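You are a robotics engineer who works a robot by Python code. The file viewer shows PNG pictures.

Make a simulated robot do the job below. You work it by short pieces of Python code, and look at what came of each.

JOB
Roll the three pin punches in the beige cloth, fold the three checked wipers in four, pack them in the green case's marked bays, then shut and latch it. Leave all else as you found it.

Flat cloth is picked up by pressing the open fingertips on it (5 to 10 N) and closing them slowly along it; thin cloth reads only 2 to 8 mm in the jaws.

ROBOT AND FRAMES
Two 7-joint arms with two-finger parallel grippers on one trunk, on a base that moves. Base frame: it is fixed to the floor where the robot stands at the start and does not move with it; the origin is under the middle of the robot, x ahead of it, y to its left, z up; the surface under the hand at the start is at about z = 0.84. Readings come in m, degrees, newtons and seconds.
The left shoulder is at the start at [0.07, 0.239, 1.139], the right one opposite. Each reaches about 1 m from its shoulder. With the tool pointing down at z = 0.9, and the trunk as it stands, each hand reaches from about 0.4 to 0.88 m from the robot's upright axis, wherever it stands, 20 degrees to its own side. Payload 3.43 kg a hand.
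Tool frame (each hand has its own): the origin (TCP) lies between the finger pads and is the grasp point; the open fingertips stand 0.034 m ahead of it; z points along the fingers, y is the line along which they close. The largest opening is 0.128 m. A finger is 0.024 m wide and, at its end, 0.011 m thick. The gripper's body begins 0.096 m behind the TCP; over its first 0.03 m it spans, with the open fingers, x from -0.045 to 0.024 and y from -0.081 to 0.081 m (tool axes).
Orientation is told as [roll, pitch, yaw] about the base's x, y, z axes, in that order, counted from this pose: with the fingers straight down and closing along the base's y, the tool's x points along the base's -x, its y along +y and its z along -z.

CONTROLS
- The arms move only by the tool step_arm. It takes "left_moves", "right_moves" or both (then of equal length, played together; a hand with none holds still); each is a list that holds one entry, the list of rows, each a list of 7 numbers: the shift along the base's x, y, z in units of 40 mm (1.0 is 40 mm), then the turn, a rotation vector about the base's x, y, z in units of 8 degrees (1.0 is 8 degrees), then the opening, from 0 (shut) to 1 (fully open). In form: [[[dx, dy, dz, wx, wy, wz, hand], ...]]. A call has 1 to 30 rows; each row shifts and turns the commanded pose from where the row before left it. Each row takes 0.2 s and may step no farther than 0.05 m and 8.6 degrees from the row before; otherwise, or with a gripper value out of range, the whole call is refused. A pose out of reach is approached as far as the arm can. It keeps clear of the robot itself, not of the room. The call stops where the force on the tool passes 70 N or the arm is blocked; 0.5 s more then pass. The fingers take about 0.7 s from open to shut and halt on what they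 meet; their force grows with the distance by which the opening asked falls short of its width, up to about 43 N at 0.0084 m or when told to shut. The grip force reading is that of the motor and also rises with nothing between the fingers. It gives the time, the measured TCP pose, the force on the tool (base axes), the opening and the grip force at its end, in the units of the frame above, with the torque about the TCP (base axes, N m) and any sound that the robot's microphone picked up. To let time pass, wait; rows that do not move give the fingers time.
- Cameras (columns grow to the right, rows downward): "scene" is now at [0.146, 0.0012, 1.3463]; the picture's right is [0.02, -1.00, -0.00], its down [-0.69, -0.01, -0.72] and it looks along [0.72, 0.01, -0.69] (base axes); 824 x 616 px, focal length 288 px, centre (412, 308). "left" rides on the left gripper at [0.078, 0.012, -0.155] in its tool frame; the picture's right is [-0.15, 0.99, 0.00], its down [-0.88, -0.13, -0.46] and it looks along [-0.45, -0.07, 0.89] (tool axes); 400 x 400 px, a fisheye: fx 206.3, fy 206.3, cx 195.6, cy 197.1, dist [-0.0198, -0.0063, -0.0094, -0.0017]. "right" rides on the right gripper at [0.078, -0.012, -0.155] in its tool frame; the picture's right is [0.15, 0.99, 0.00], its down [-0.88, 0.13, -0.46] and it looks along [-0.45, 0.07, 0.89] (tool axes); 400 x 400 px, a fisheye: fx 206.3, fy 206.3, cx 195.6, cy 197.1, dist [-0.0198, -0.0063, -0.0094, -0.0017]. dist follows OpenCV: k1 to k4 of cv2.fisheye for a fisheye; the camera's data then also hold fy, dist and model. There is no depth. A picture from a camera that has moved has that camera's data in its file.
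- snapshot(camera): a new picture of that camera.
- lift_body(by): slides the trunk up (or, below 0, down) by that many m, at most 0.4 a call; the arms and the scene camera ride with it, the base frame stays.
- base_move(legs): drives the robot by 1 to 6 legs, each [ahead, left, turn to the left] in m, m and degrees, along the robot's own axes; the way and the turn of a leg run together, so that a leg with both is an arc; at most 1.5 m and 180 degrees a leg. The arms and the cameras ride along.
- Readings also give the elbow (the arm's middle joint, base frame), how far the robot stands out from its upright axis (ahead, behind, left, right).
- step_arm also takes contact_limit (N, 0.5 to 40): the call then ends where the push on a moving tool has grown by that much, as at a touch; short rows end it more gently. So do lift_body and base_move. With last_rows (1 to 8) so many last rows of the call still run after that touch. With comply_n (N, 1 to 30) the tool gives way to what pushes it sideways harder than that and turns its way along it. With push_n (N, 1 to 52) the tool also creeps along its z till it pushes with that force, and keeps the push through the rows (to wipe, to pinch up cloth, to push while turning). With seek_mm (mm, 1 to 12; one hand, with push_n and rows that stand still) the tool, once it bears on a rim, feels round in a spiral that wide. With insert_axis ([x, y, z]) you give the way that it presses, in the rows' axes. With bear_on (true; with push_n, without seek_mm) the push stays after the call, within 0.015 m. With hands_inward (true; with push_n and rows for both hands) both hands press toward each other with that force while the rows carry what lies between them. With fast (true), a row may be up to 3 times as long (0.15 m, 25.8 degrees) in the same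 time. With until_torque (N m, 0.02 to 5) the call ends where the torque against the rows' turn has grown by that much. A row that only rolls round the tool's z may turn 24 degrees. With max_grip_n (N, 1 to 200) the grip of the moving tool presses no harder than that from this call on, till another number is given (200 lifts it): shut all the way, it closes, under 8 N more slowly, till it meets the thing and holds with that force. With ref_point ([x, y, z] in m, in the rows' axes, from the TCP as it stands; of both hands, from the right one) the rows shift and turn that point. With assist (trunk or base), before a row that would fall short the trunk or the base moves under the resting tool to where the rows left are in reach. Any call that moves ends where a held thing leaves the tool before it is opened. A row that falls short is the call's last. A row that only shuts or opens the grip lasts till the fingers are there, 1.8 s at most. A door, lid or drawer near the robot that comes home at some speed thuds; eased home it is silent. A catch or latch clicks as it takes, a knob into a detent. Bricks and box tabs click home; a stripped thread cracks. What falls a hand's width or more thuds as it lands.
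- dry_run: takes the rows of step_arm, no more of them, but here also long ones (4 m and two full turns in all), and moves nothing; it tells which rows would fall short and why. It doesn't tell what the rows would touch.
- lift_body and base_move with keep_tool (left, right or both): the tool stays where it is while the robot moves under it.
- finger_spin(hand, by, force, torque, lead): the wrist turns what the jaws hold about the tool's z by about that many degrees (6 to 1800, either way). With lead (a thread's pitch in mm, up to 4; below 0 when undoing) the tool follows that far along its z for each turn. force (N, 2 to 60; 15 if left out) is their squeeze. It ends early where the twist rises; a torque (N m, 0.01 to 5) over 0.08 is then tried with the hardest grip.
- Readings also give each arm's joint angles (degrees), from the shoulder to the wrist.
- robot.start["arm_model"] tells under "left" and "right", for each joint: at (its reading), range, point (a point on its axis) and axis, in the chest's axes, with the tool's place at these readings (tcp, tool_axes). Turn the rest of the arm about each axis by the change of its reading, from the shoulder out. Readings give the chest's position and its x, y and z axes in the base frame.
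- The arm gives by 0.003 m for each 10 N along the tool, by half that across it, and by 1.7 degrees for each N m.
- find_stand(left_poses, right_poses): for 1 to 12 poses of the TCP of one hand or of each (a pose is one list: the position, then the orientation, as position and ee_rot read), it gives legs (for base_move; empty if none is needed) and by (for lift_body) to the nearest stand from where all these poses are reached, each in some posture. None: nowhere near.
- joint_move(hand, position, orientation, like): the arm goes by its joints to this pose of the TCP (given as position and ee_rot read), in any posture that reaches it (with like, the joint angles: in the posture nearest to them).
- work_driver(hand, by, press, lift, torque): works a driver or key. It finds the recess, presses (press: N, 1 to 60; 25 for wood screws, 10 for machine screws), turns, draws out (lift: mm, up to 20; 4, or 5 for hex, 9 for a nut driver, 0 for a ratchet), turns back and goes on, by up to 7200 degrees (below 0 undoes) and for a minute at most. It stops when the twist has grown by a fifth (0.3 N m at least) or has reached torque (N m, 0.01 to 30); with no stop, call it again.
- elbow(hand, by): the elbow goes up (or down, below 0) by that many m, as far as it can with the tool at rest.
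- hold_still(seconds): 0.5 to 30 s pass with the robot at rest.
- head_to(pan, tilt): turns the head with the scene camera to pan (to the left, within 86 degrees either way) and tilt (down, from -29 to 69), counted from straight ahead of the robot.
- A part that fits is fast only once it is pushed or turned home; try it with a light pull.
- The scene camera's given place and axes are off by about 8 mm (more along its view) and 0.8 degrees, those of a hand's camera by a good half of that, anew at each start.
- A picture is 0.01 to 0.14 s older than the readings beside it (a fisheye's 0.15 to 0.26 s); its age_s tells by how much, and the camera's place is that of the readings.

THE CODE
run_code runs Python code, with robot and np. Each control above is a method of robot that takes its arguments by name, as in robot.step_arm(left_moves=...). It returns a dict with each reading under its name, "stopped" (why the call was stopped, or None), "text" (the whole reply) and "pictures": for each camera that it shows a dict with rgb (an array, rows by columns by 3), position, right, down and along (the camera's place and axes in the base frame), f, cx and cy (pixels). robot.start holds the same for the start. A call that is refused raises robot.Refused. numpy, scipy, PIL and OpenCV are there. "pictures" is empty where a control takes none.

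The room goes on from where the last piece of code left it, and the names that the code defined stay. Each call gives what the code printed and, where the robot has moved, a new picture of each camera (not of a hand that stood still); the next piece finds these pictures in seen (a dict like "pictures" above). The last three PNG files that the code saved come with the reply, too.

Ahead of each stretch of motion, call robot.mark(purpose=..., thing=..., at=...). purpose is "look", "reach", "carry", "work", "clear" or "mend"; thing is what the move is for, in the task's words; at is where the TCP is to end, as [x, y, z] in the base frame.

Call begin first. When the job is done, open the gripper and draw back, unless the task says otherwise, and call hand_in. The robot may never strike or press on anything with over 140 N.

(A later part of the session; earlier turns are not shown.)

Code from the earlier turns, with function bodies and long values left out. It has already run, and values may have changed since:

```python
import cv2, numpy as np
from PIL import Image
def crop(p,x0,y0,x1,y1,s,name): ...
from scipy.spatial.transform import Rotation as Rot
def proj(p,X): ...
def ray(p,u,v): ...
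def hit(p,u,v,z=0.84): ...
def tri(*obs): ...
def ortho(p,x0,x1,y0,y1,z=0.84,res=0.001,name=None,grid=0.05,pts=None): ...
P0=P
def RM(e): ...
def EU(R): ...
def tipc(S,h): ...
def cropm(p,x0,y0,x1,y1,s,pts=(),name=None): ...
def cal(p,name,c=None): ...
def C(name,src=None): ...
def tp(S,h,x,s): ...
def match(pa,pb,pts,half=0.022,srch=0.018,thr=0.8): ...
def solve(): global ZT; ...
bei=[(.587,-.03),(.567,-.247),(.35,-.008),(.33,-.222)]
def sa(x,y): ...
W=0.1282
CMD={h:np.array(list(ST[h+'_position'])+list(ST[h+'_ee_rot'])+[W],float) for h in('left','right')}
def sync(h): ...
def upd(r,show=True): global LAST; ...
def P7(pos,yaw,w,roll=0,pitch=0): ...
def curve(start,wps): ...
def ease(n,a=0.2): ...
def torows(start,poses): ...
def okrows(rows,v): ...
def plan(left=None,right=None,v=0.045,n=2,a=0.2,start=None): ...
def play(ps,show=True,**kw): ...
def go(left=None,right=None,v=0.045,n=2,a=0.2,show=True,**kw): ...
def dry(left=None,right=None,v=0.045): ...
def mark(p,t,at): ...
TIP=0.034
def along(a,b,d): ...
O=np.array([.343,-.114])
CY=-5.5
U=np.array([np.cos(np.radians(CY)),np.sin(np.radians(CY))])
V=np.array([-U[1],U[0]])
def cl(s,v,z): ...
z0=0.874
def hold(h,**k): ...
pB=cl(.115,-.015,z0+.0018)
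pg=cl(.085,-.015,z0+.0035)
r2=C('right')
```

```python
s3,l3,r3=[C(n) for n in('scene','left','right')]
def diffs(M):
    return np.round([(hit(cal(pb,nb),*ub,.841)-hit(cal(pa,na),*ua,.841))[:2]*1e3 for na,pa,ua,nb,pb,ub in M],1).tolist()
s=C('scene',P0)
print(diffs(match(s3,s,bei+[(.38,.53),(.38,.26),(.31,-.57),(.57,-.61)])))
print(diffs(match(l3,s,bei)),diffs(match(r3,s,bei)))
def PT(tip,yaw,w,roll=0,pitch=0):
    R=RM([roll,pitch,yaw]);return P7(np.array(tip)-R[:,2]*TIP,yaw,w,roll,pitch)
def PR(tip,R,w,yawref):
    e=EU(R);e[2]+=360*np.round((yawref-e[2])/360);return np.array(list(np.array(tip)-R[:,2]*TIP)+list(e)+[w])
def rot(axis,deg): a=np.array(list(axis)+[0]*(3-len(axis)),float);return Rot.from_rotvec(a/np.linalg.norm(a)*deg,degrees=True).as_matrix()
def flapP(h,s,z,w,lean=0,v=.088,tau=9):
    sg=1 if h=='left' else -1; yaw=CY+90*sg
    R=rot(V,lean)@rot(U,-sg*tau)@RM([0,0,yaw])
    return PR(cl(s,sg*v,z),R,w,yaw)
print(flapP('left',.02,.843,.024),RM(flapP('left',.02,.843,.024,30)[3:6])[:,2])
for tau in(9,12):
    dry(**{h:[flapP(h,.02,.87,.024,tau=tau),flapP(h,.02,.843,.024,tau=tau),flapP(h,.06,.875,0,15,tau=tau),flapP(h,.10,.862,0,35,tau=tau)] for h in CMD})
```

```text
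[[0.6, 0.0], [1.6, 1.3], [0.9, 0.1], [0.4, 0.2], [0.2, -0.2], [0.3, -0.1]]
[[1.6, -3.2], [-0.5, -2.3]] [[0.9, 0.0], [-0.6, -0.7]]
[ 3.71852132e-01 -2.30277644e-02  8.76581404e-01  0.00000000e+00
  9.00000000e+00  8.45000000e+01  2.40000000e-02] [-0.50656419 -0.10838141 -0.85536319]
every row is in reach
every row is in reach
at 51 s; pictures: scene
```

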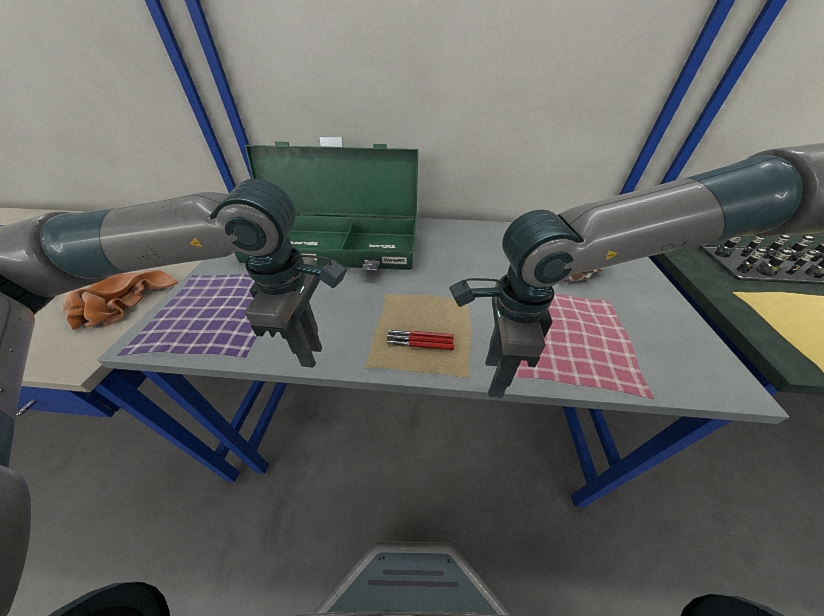

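```python
TAU=7
mark('reach','beige cloth',cl(.02,-.088,z0))
go(**{h:[flapP(h,.018,.868,.024,tau=TAU),flapP(h,.02,.8445,.024,tau=TAU)] for h in CMD},v=.03)
def pinch(hs,w0,shift,push=6,step=.004,pre=3,post=3,grip=200):
    n=int(np.ceil(w0/step));args={}
    for h in hs:
        d=np.array(shift[h] if isinstance(shift,dict) else shift,float)/n/.04
        args[h+'_moves']=[[[0,0,0,0,0,0,w0/W]]*pre+[[*map(float,d),0,0,0,float(max(0,w0*(1-(i+1)/n))/W)] for i in range(n)]+[[0,0,0,0,0,0,0]]*post]
    r=upd(robot.step_arm(**args,push_n=push,max_grip_n=grip))
    for h in hs: sync(h);CMD[h][6]=0
    return r
mark('work','beige cloth',cl(.032,-.088,z0))
r_=pinch(['left','right'],.024,[*(U*.011),0])
```

```text
t 53.1 stopped: None | base [-0.1292, -0.1165, -0.2] chest z 1.1407
  l [0.3714, -0.0246, 0.8787] [-0.3, 6.9, 84.3] w 0.023 gf 0.1 F [0.5, -0.1, 0.4] j [80, 33, -81, 120, -95, 90, -10]
  r [0.3541, -0.2075, 0.8784] [0.2, 7.0, -95.6] w 0.0256 gf 0.0 F [-0.6, -0.2, -0.3] j [101, 33, -108, 124, -90, 68, 6]
  > left joints allow a turn about the tool's z of: [160.0, -180.0]
  > right joints allow a turn about the tool's z of: [160.0, -170.0]
t 55.6 stopped: None | base [-0.1292, -0.1165, -0.2] chest z 1.1408
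  l [0.3815, -0.0261, 0.8765] [-0.1, 6.9, 84.3] w 0.0018 gf 16.1 F [-1.3, 0.1, 6.3] j [79, 33, -81, 118, -95, 90, -12]
  r [0.3638, -0.2082, 0.8764] [0.1, 7.0, -95.4] w 0.0022 gf 11.0 F [-1.9, -0.1, 6.2] j [100, 33, -108, 122, -90, 68, 3]
  > left joints allow a turn about the tool's z of: [160.0, -190.0]
  > right joints allow a turn about the tool's z of: [170.0, -170.0]
at 56 s; pictures: scene, right, left
```

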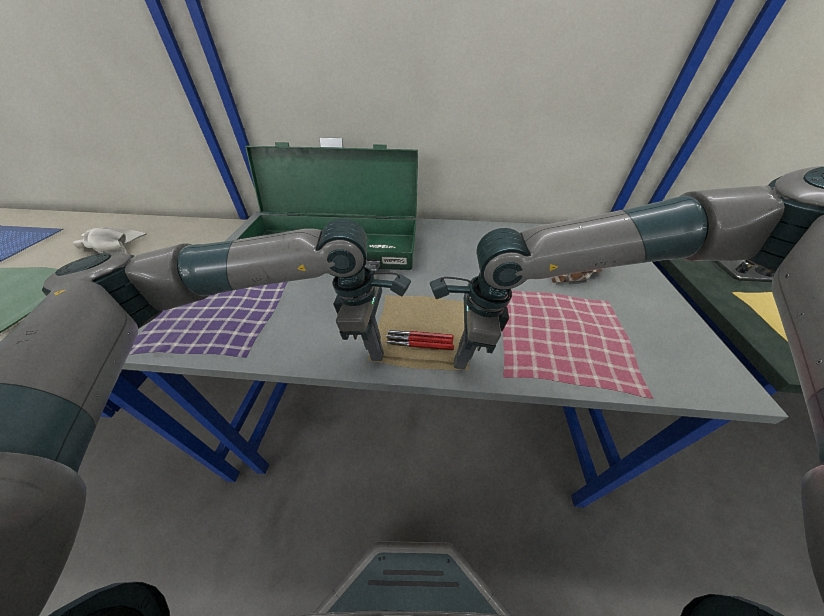

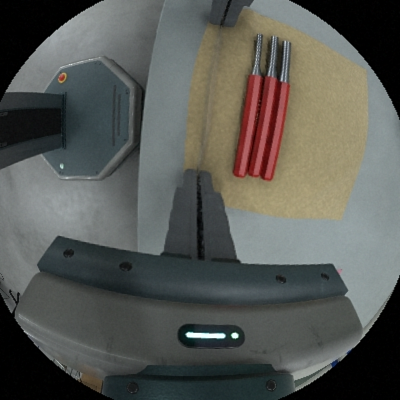

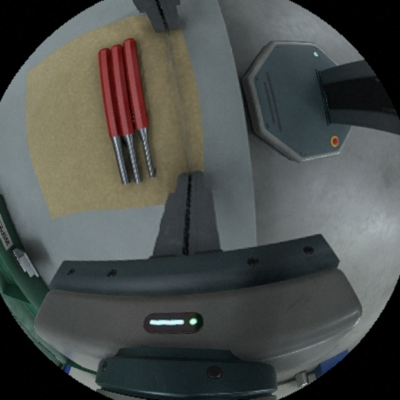

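```python
def both(name='a.png',box=(110,0,310,240),s=3.4,src=None):
    src=src or seen
    Image.fromarray(np.hstack([cropm(src[h],*box,s) for h in('left','right') if h in src])).save(name)
both()
```

```text
at 56 s; pictures: a.png
```

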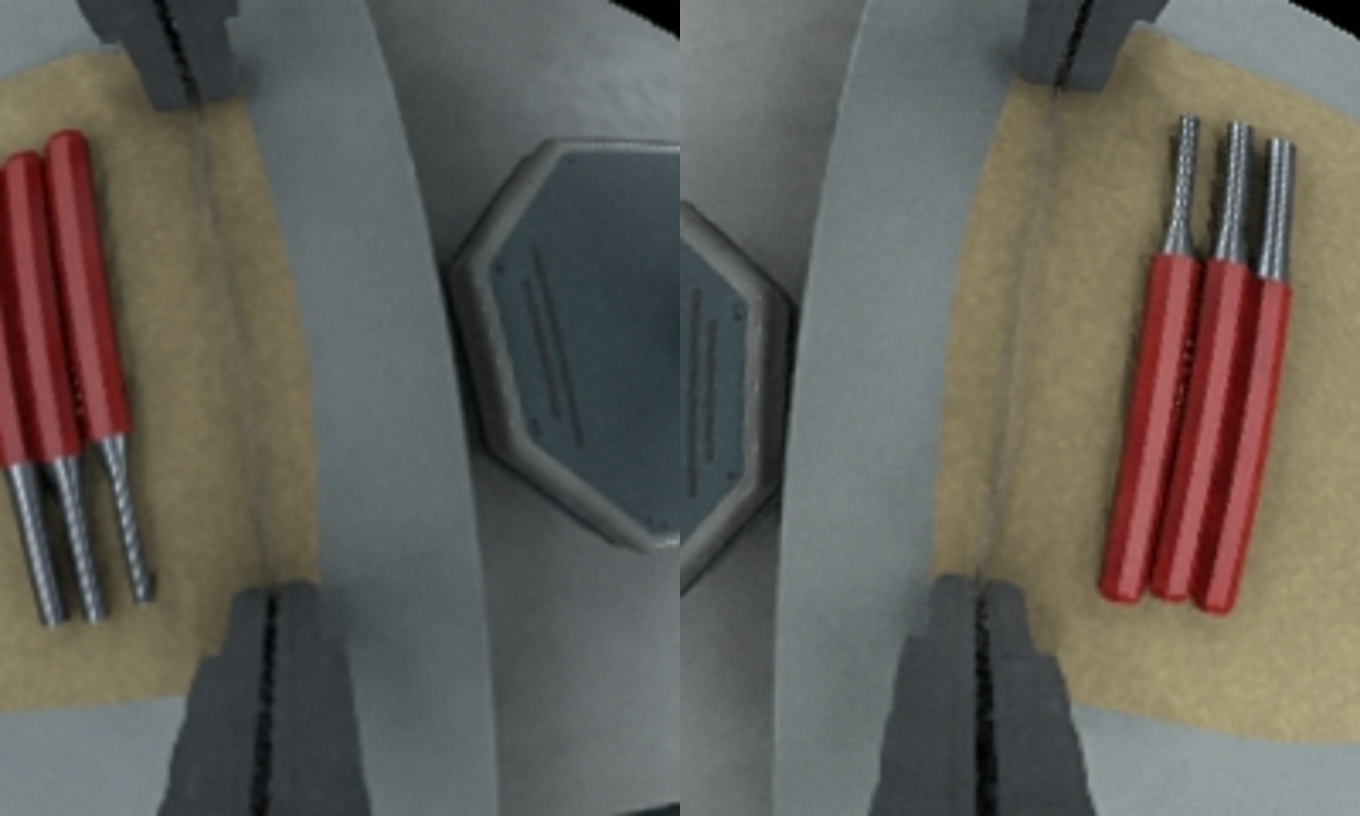

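```python
mark('work','beige cloth',cl(.09,-.088,.89))
r_=go(**{h:[flapP(h,.035,.856,0,3,tau=TAU),flapP(h,.052,.868,0,10,tau=TAU),flapP(h,.075,.868,0,20,tau=TAU),flapP(h,.090,.862,0,28,tau=TAU)] for h in CMD},v=.012)
```

```text
t 58.2 stopped: None | base [-0.1292, -0.1165, -0.2] chest z 1.1391
  l [0.4575, -0.0329, 0.8898] [28.0, 6.3, 88.1] w 0.0018 gf 15.8 F [0.6, -0.5, -0.5] j [83, 21, -84, 77, -70, 103, -34]
  r [0.4403, -0.2167, 0.8896] [-28.3, 6.3, -98.9] w 0.0022 gf 11.3 F [-2.0, -0.4, -0.7] j [94, 27, -102, 85, -58, 87, -29]
  > left joints allow a turn about the tool's z of: [140.0, -230.0]
  > right joints allow a turn about the tool's z of: [220.0, -150.0]
at 58 s; pictures: scene, right, left
```

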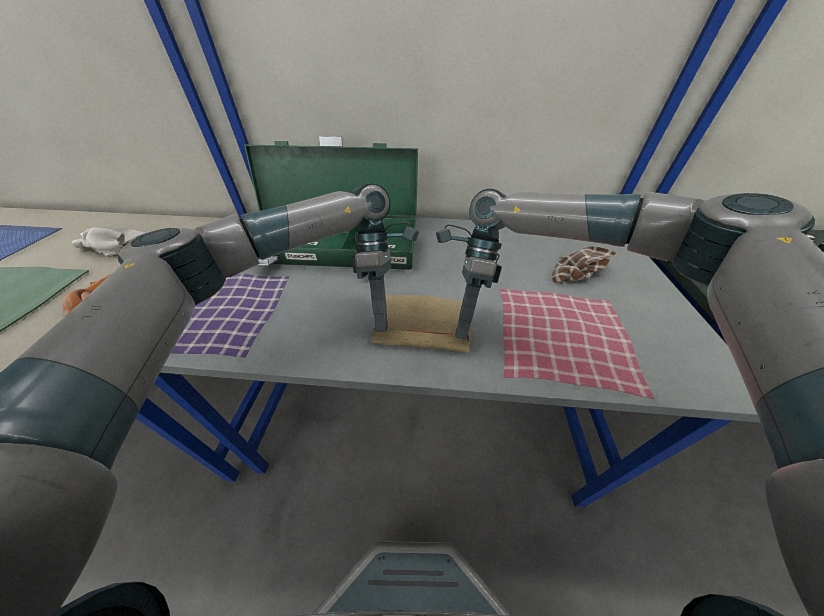

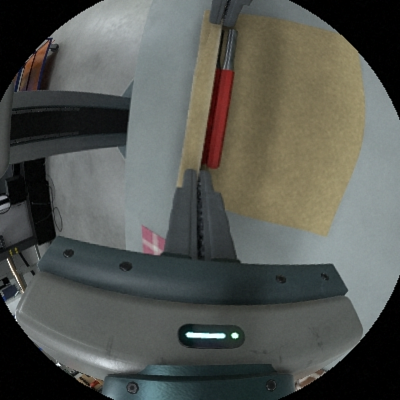

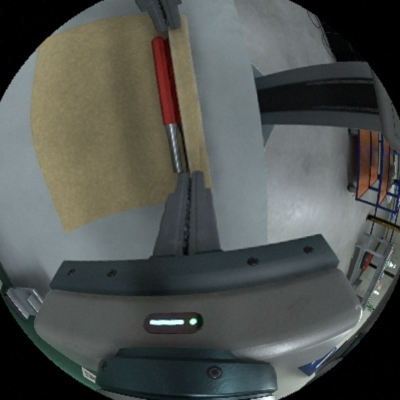

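```python
both()
cropm(seen['scene'],350,270,500,390,7,name='b.png');
```

```text
at 58 s; pictures: a.png, b.png
```

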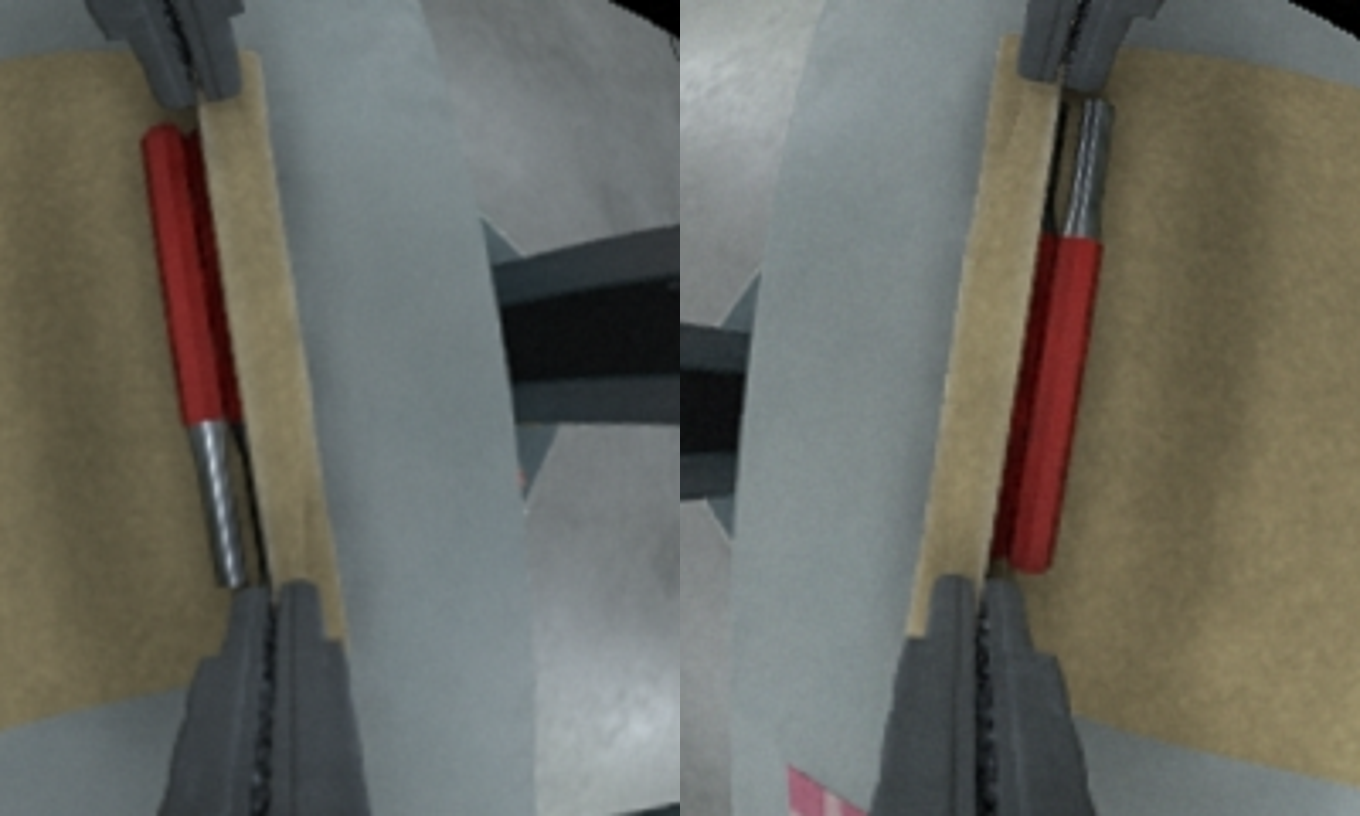

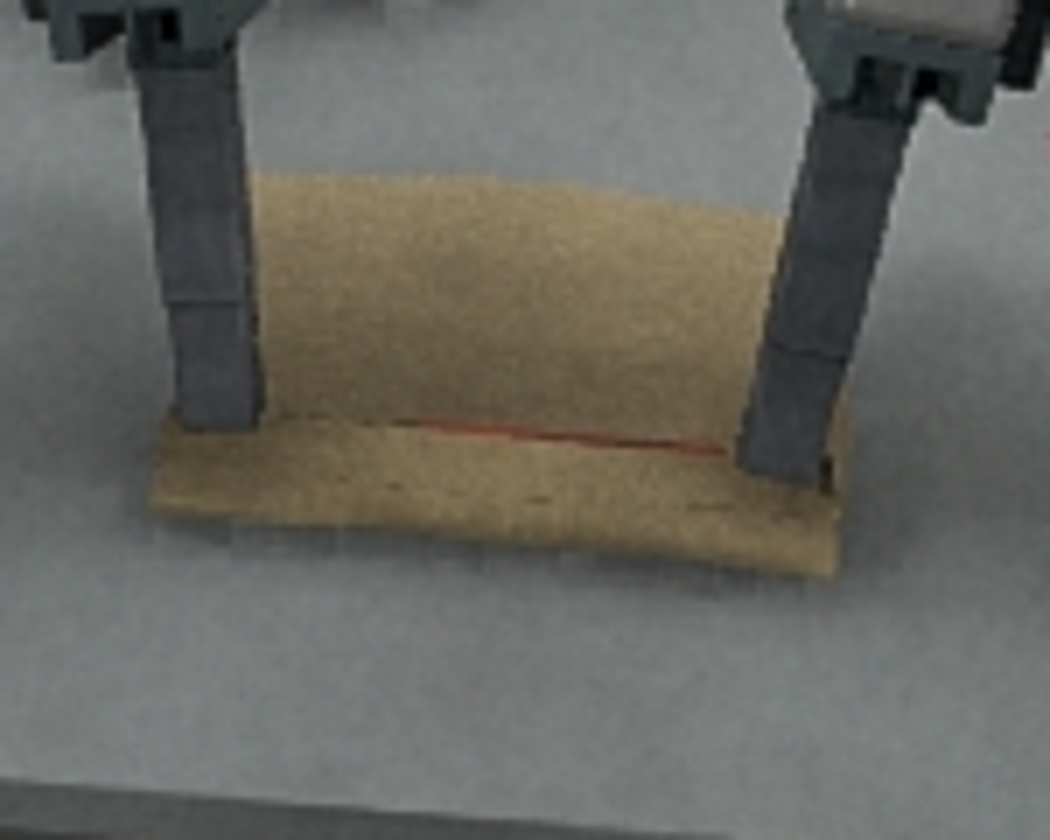

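```python
go(**{h:[flapP(h,.098,.860,0,30,tau=TAU)] for h in CMD},v=.006,show=False)
mark('clear','beige cloth',cl(.15,-.088,.91))
go(right=[flapP('right',.107,.856,.02,30,tau=TAU),flapP('right',.135,.862,.022,28,tau=TAU),flapP('right',.15,.885,.022,20,tau=TAU)],v=.008)
```

```text
t 63.8 stopped: None | base [-0.1292, -0.1165, -0.2] chest z 1.1404
  l [0.467, -0.0338, 0.8865] [30.2, 6.3, 88.4] w 0.0018 gf 15.9 F [-0.1, 1.1, -1.1] j [85, 19, -88, 72, -67, 102, -38]
  r [0.496, -0.222, 0.9137] [-20.4, 6.8, -97.9] w 0.0227 gf 0.0 F [-1.7, -1.1, -1.2] j [97, 25, -102, 79, -61, 87, -33]
  > right joints allow a turn about the tool's z of: [220.0, -140.0]
  ! right off by [ 0.001  -0.0008 -0.003 ] 0.3
at 64 s; pictures: scene, right, left
```

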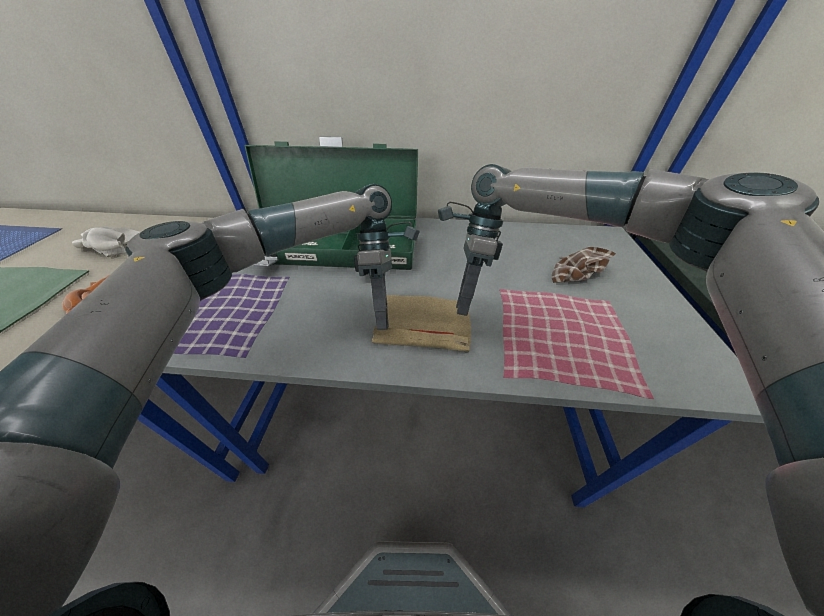

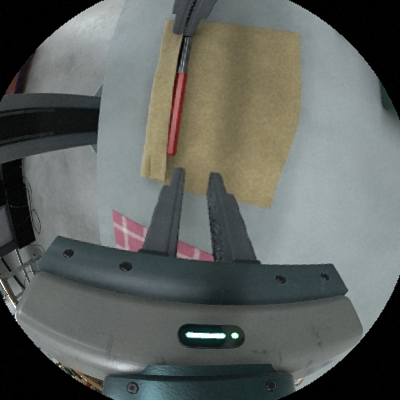

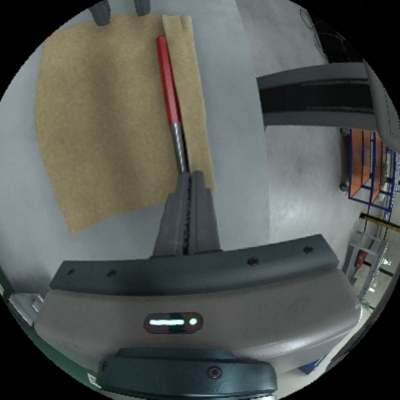

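```python
def snap(*names):
    out={}
    for n in names: out[n]=robot.snapshot(camera=n)['pictures'][n]
    return out
PP=snap('left','right','scene')
both(src=PP,box=(90,0,290,240))
cropm(PP['scene'],350,270,500,390,7,name='b.png');
```

```text
at 64 s; pictures: a.png, b.png
```

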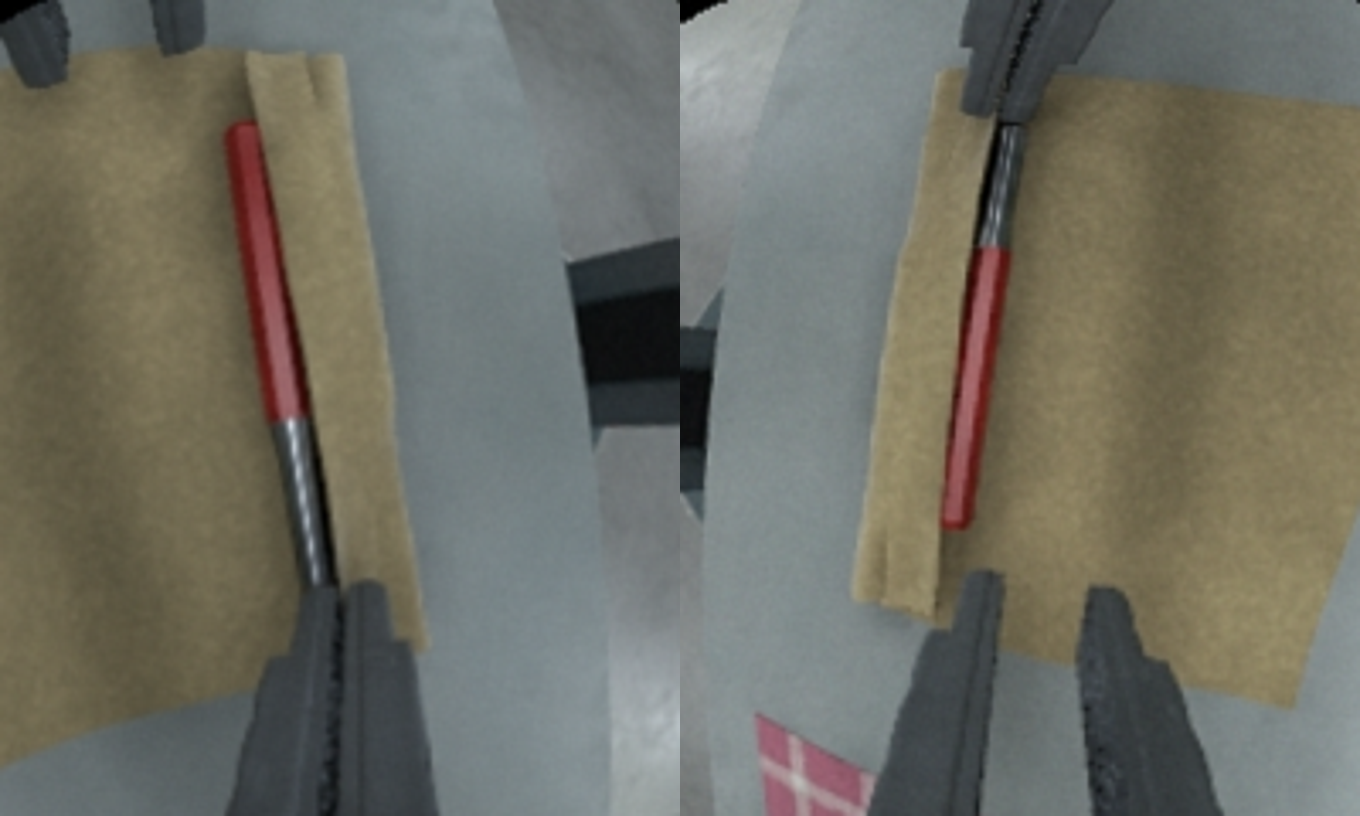

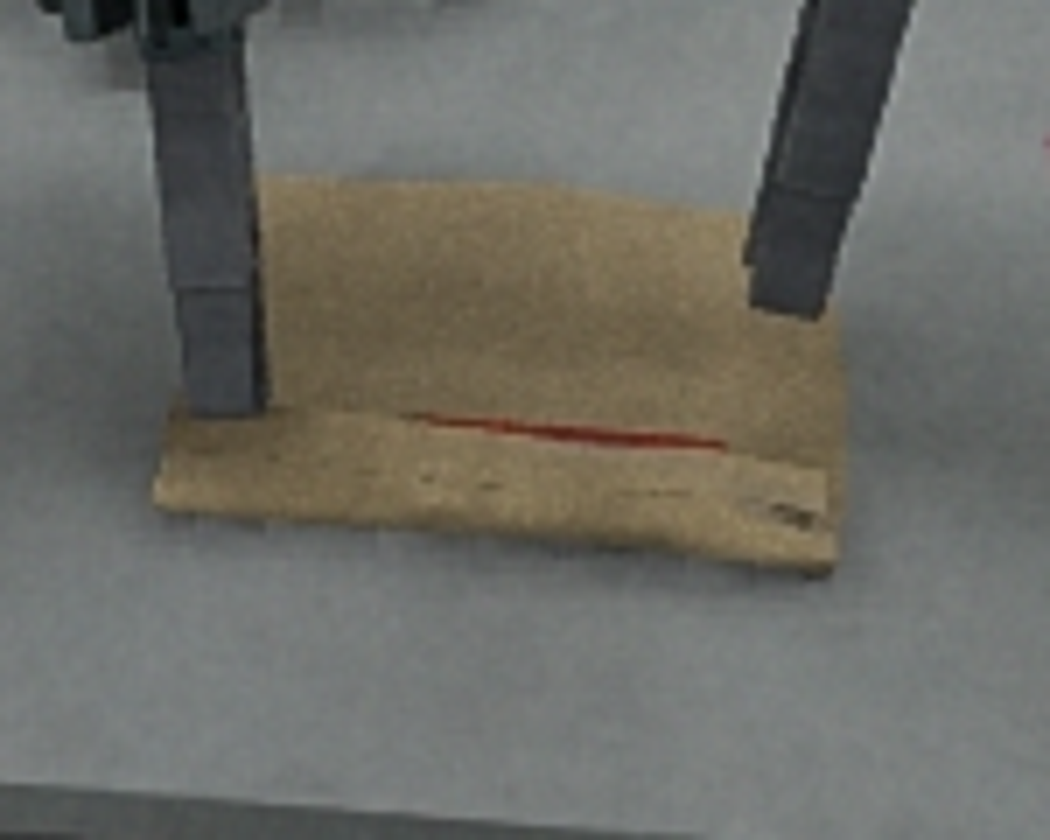

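```python
def orthoc(p,s0,s1,v0,v1,z,res=.0004,grid=.02,org=None,ang=None):
    org=O if org is None else org; ang=CY if ang is None else ang
    q=dict(p);Rz=rot([0,0,1],-ang)
    q['position']=Rz@(p['position']-np.array([*org,0]))
    for k in('right','down','along'): q[k]=Rz@p[k]
    return ortho(q,s0,s1,v0,v1,z,res,grid=grid)
def sv(P,z,s0=.03,s1=.26,name='a.png',v=.13,res=.0005):
    Image.fromarray(np.hstack([orthoc(C(n,P),s0,s1,-v,v,z,res) for n in P])).save(name)
sv({k:PP[k] for k in('left','right')},.853,.03,.16,res=.0004)
```

```text
at 64 s; pictures: a.png
```

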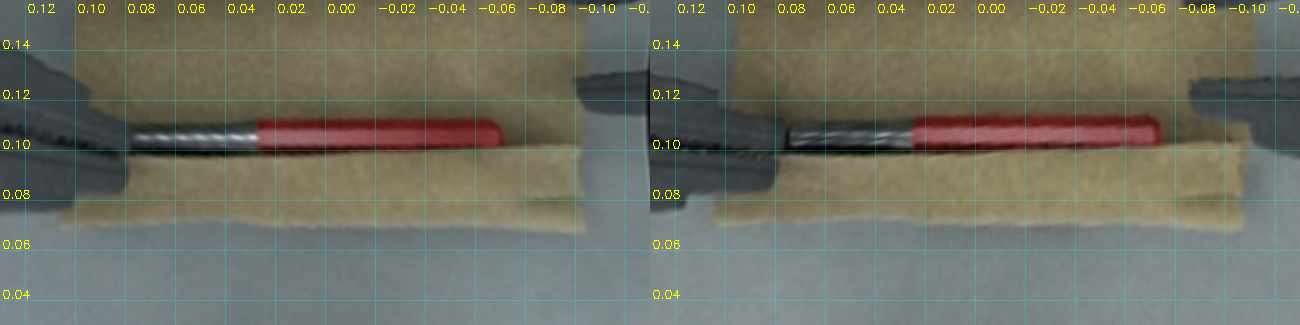

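```python
def rollP(s,z,v=-.022,w=.06,lean=0): return PR(cl(s,v,z),rot(V,lean)@RM([0,0,CY]),w,CY)
wp=[PR(cl(.11,-.075,.895),RM([0,0,-50]),.045,-50),rollP(.07,.885),rollP(.068,.864)]
d=dry(right=wp)
if 'every row' in d['text']:
    mark('work','beige cloth',rollP(.068,.855))
    go(right=wp,v=.03,show=False)
    r_=go(right=[rollP(.068,.850)],v=.002,a=0,contact_limit=3)
```

```text
every row is in reach
t 69.7 stopped: stopped in row 6 (right hand): the force on the tool changed by as much as was asked; the commanded pose now lies on the row's line, as far along as the tool got | base [-0.1291, -0.1165, -0.2] chest z 1.1401
  l [0.4666, -0.0336, 0.8869] [30.2, 6.3, 88.4] w 0.0018 gf 15.8 F [0.7, 1.1, -1.2] j [85, 19, -88, 72, -67, 102, -38]
  r [0.4093, -0.1415, 0.8919] [0.4, -0.2, -5.7] w 0.0605 gf 0.0 F [-0.1, -0.4, -0.4] j [98, 20, -101, 108, -86, 79, -88]
  > right joints allow a turn about the tool's z of: [260.0, -80.0]
  > stopped in row 6 (right hand): the force on the tool changed by as much as was asked; the commanded pose now lies on the row's line, as far along as the tool got
  ! right off by [0.0007 0.0009 0.0079] 0.5
at 70 s; pictures: scene, right
```

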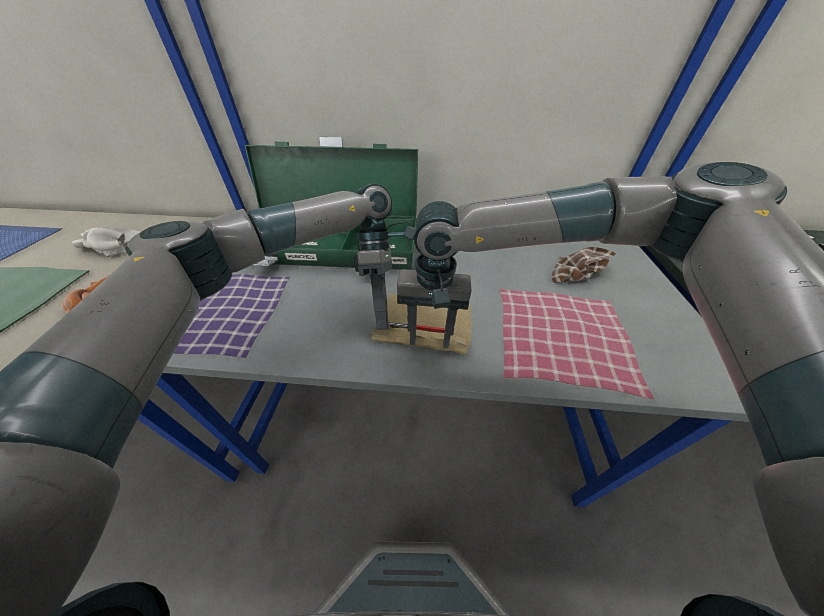

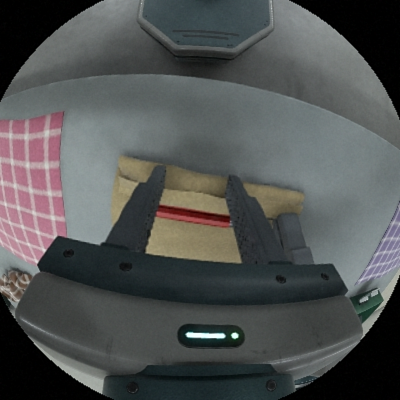

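```python
PP=snap('left','right','scene')
Image.fromarray(np.hstack([cropm(PP['left'],110,0,270,240,3.4),cropm(PP['right'],90,100,330,270,3.4*240/170)[:816]])).save('a.png')
cropm(PP['scene'],350,270,500,390,7,name='b.png')
sv({k:PP[k] for k in('left','right')},.853,.03,.16,res=.0004,name='c.png')
```

```text
at 70 s; pictures: a.png, b.png, c.png
```

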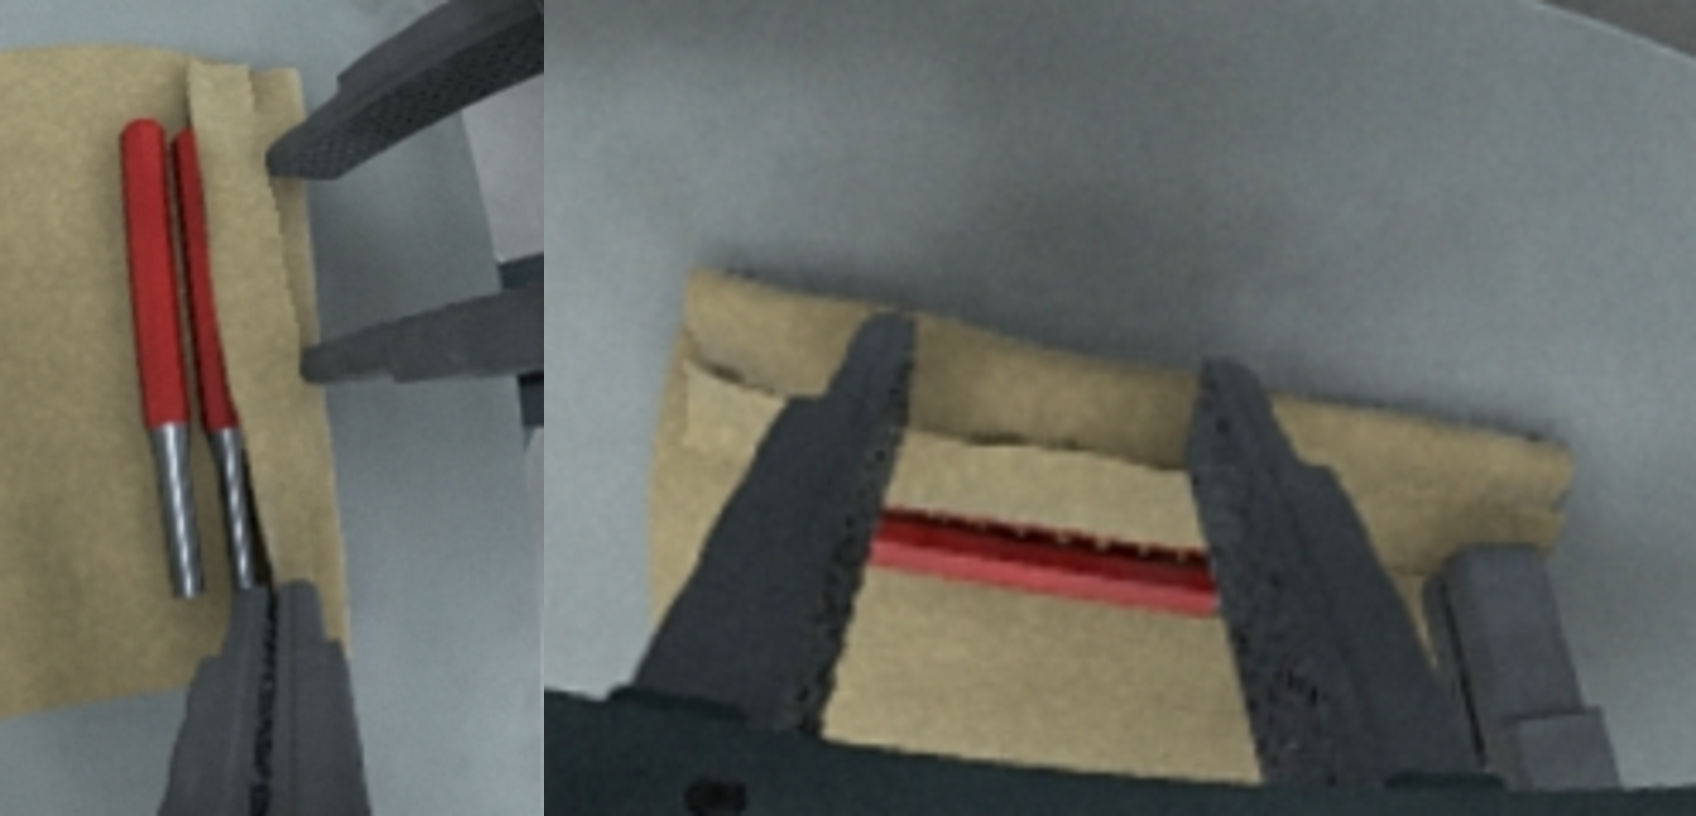

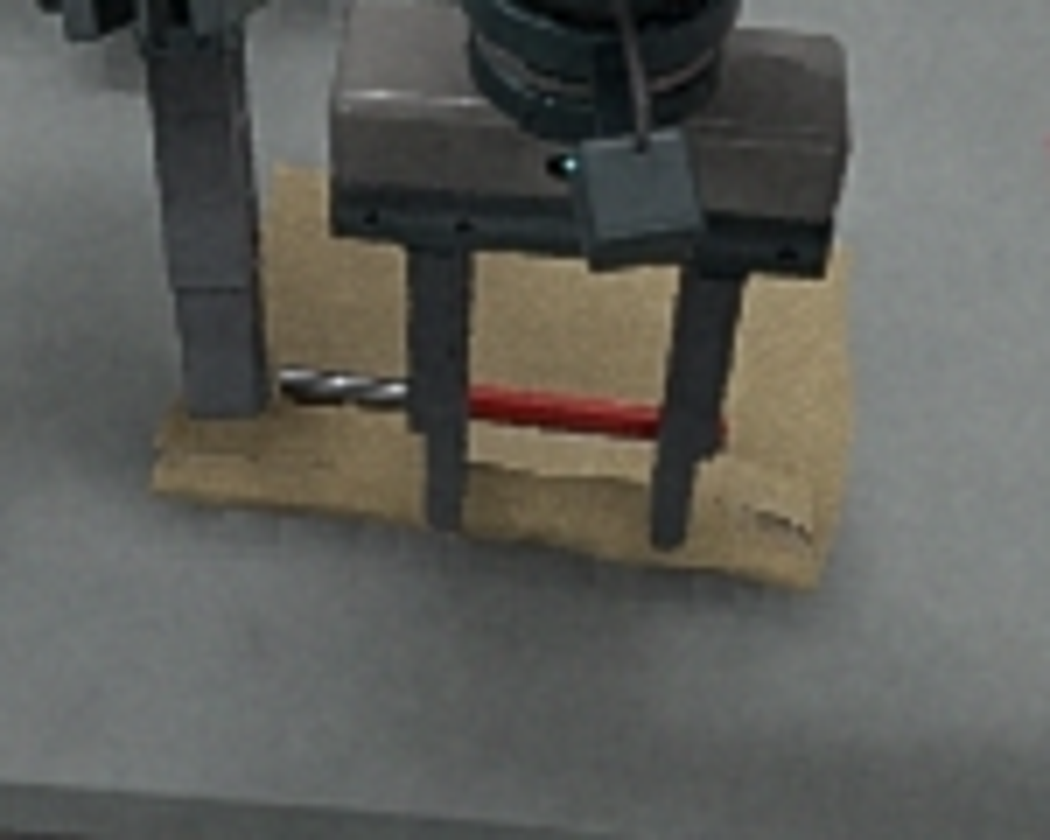

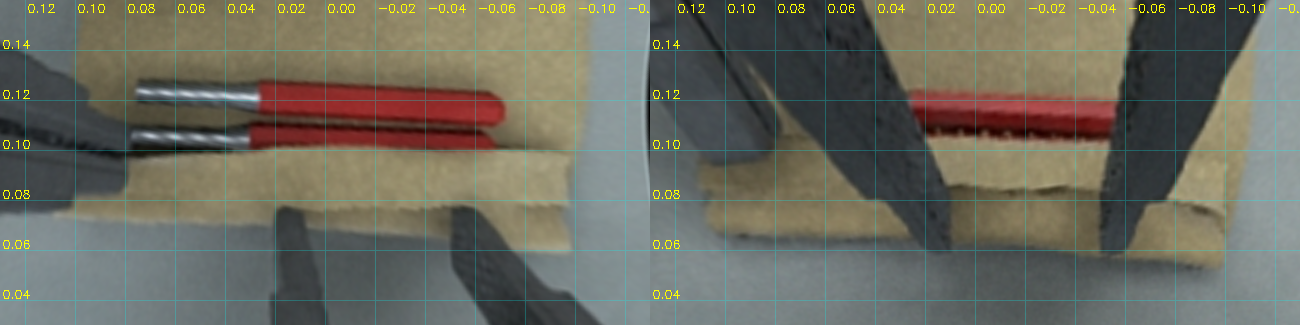

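```python
mark('mend','beige cloth',flapP('left',.122,.861,0,30,tau=TAU))
go(right=[hold('right',dz=.018),PR(cl(.10,-.075,.89),RM([0,0,-40]),.045,-40),PR(cl(.16,-.12,.89),RM([0,0,-85]),.024,-85)],v=.03,show=False)
r_=go(left=[flapP('left',.11,.863,0,30,tau=TAU),flapP('left',.122,.861,0,30,tau=TAU)],v=.005)
```

```text
t 75.8 stopped: None | base [-0.1292, -0.1165, -0.2] chest z 1.1408
  l [0.4906, -0.0357, 0.8877] [30.3, 6.3, 88.4] w 0.0018 gf 15.8 F [0.7, 0.7, -1.2] j [85, 16, -88, 65, -68, 104, -42]
  r [0.4906, -0.25, 0.9231] [-0.5, 0.4, -85.0] w 0.0234 gf 0.0 F [-0.2, -0.2, 0.3] j [101, 30, -103, 98, -81, 81, -30]
  > left joints allow a turn about the tool's z of: [130.0, -240.0]
at 76 s; pictures: scene, right, left
```

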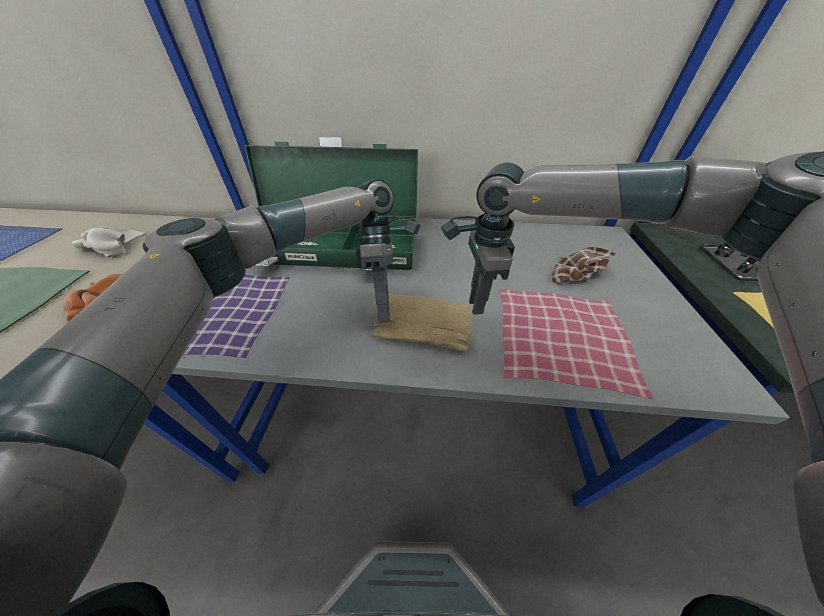

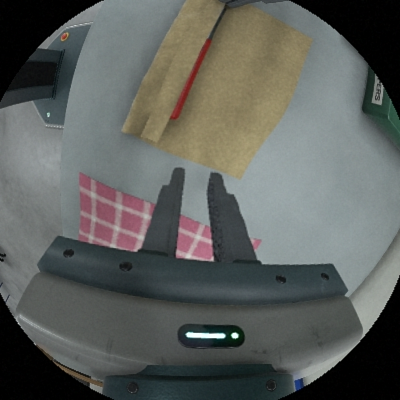

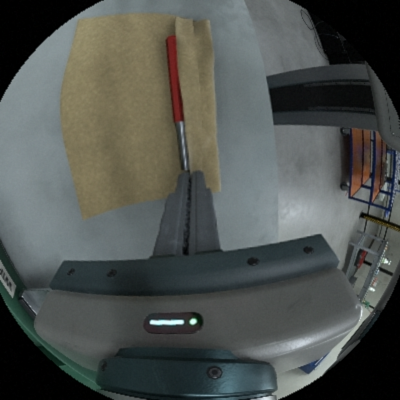

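```python
PP=snap('left','right','scene')
both(src=PP,box=(90,0,290,240))
cropm(PP['scene'],350,270,500,390,7,name='b.png')
sv({k:PP[k] for k in('left','right')},.853,.03,.26,res=.0004,name='c.png')
```

```text
at 76 s; pictures: a.png, b.png, c.png
```

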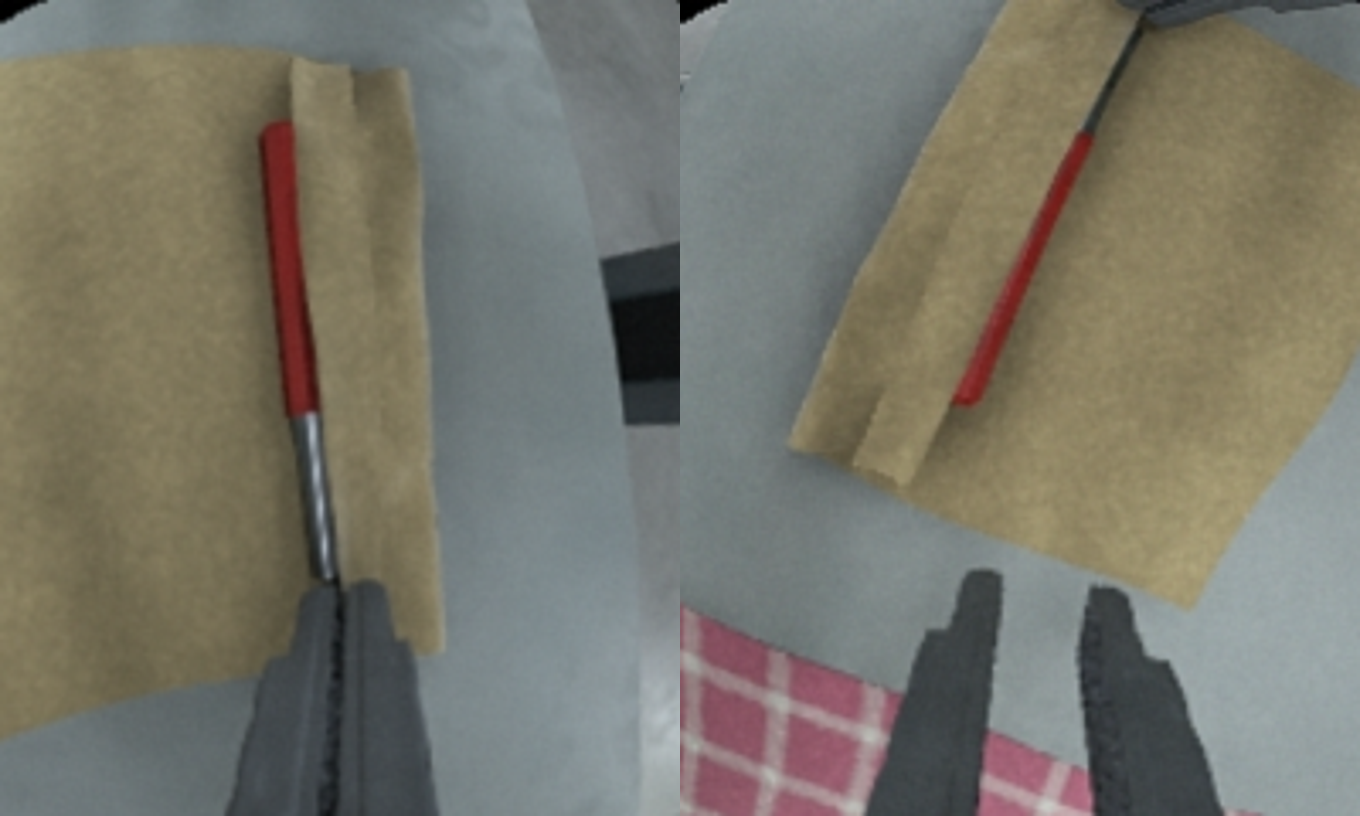

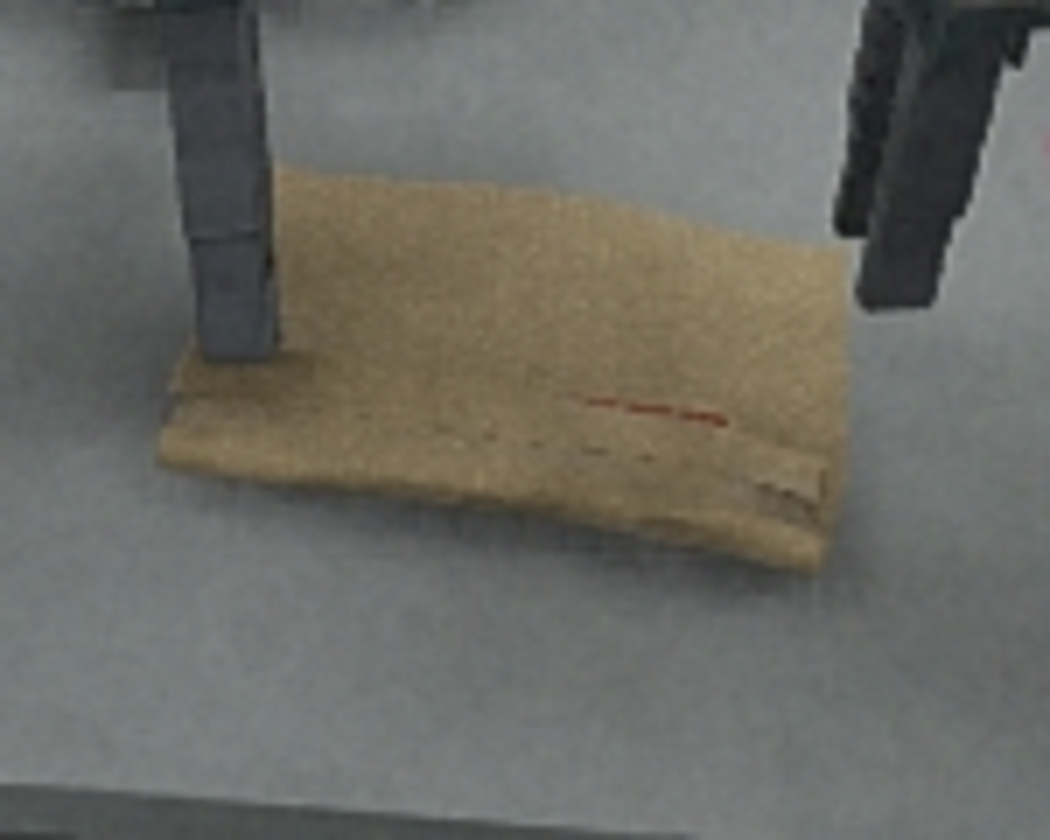

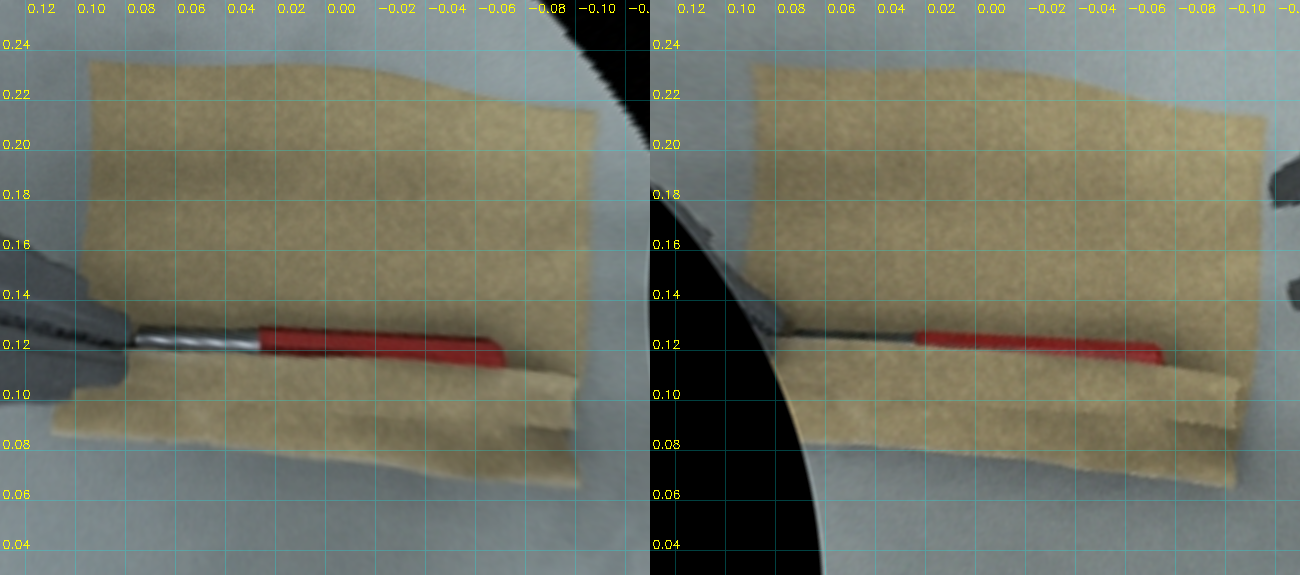

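```python
mark('clear','beige cloth',cl(.2,.088,.91))
r_=go(left=[flapP('left',.131,.858,.02,30,tau=TAU),flapP('left',.158,.863,.022,26,tau=TAU),flapP('left',.2,.878,.024,5,tau=TAU)],v=.012)
```

```text
t 80.4 stopped: None | base [-0.1292, -0.1165, -0.2] chest z 1.1408
  l [0.5541, -0.0426, 0.9082] [5.1, 7.2, 85.2] w 0.022 gf 0.1 F [0.9, 0.1, -0.8] j [89, 20, -88, 75, -83, 89, -40]
  r [0.4906, -0.2499, 0.9232] [-0.5, 0.4, -85.0] w 0.0234 gf 0.1 F [-0.1, -0.4, -0.1] j [101, 30, -103, 98, -81, 81, -30]
  > left joints allow a turn about the tool's z of: [130.0, -210.0]
  ! left off by [ 0.0003 -0.0009 -0.0034] 0.2
at 80 s; pictures: scene, left
```

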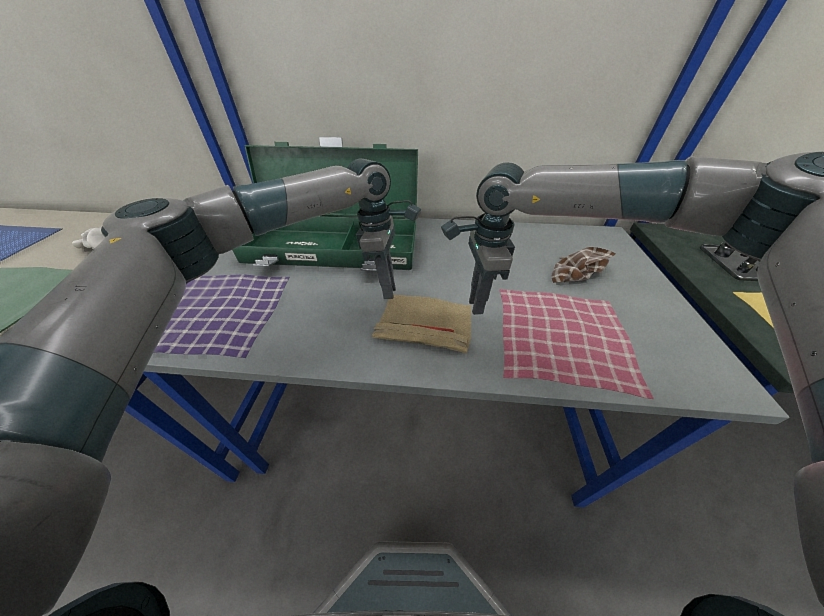

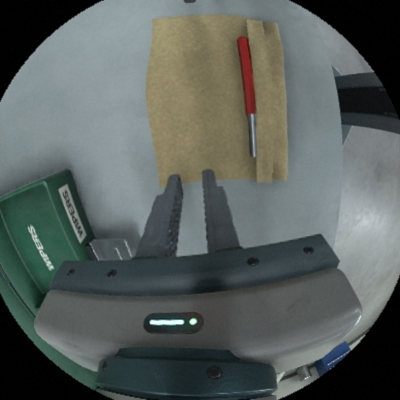

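```python
PP=snap('left','right','scene')
both(src=PP,box=(130,0,330,240))
sv({k:PP[k] for k in('left','right')},.853,.03,.16,res=.0004,name='b.png')
sv({k:PP[k] for k in('left','right','scene')},.841,.13,.27,res=.0005,name='c.png')
```

```text
at 80 s; pictures: a.png, b.png, c.png
```

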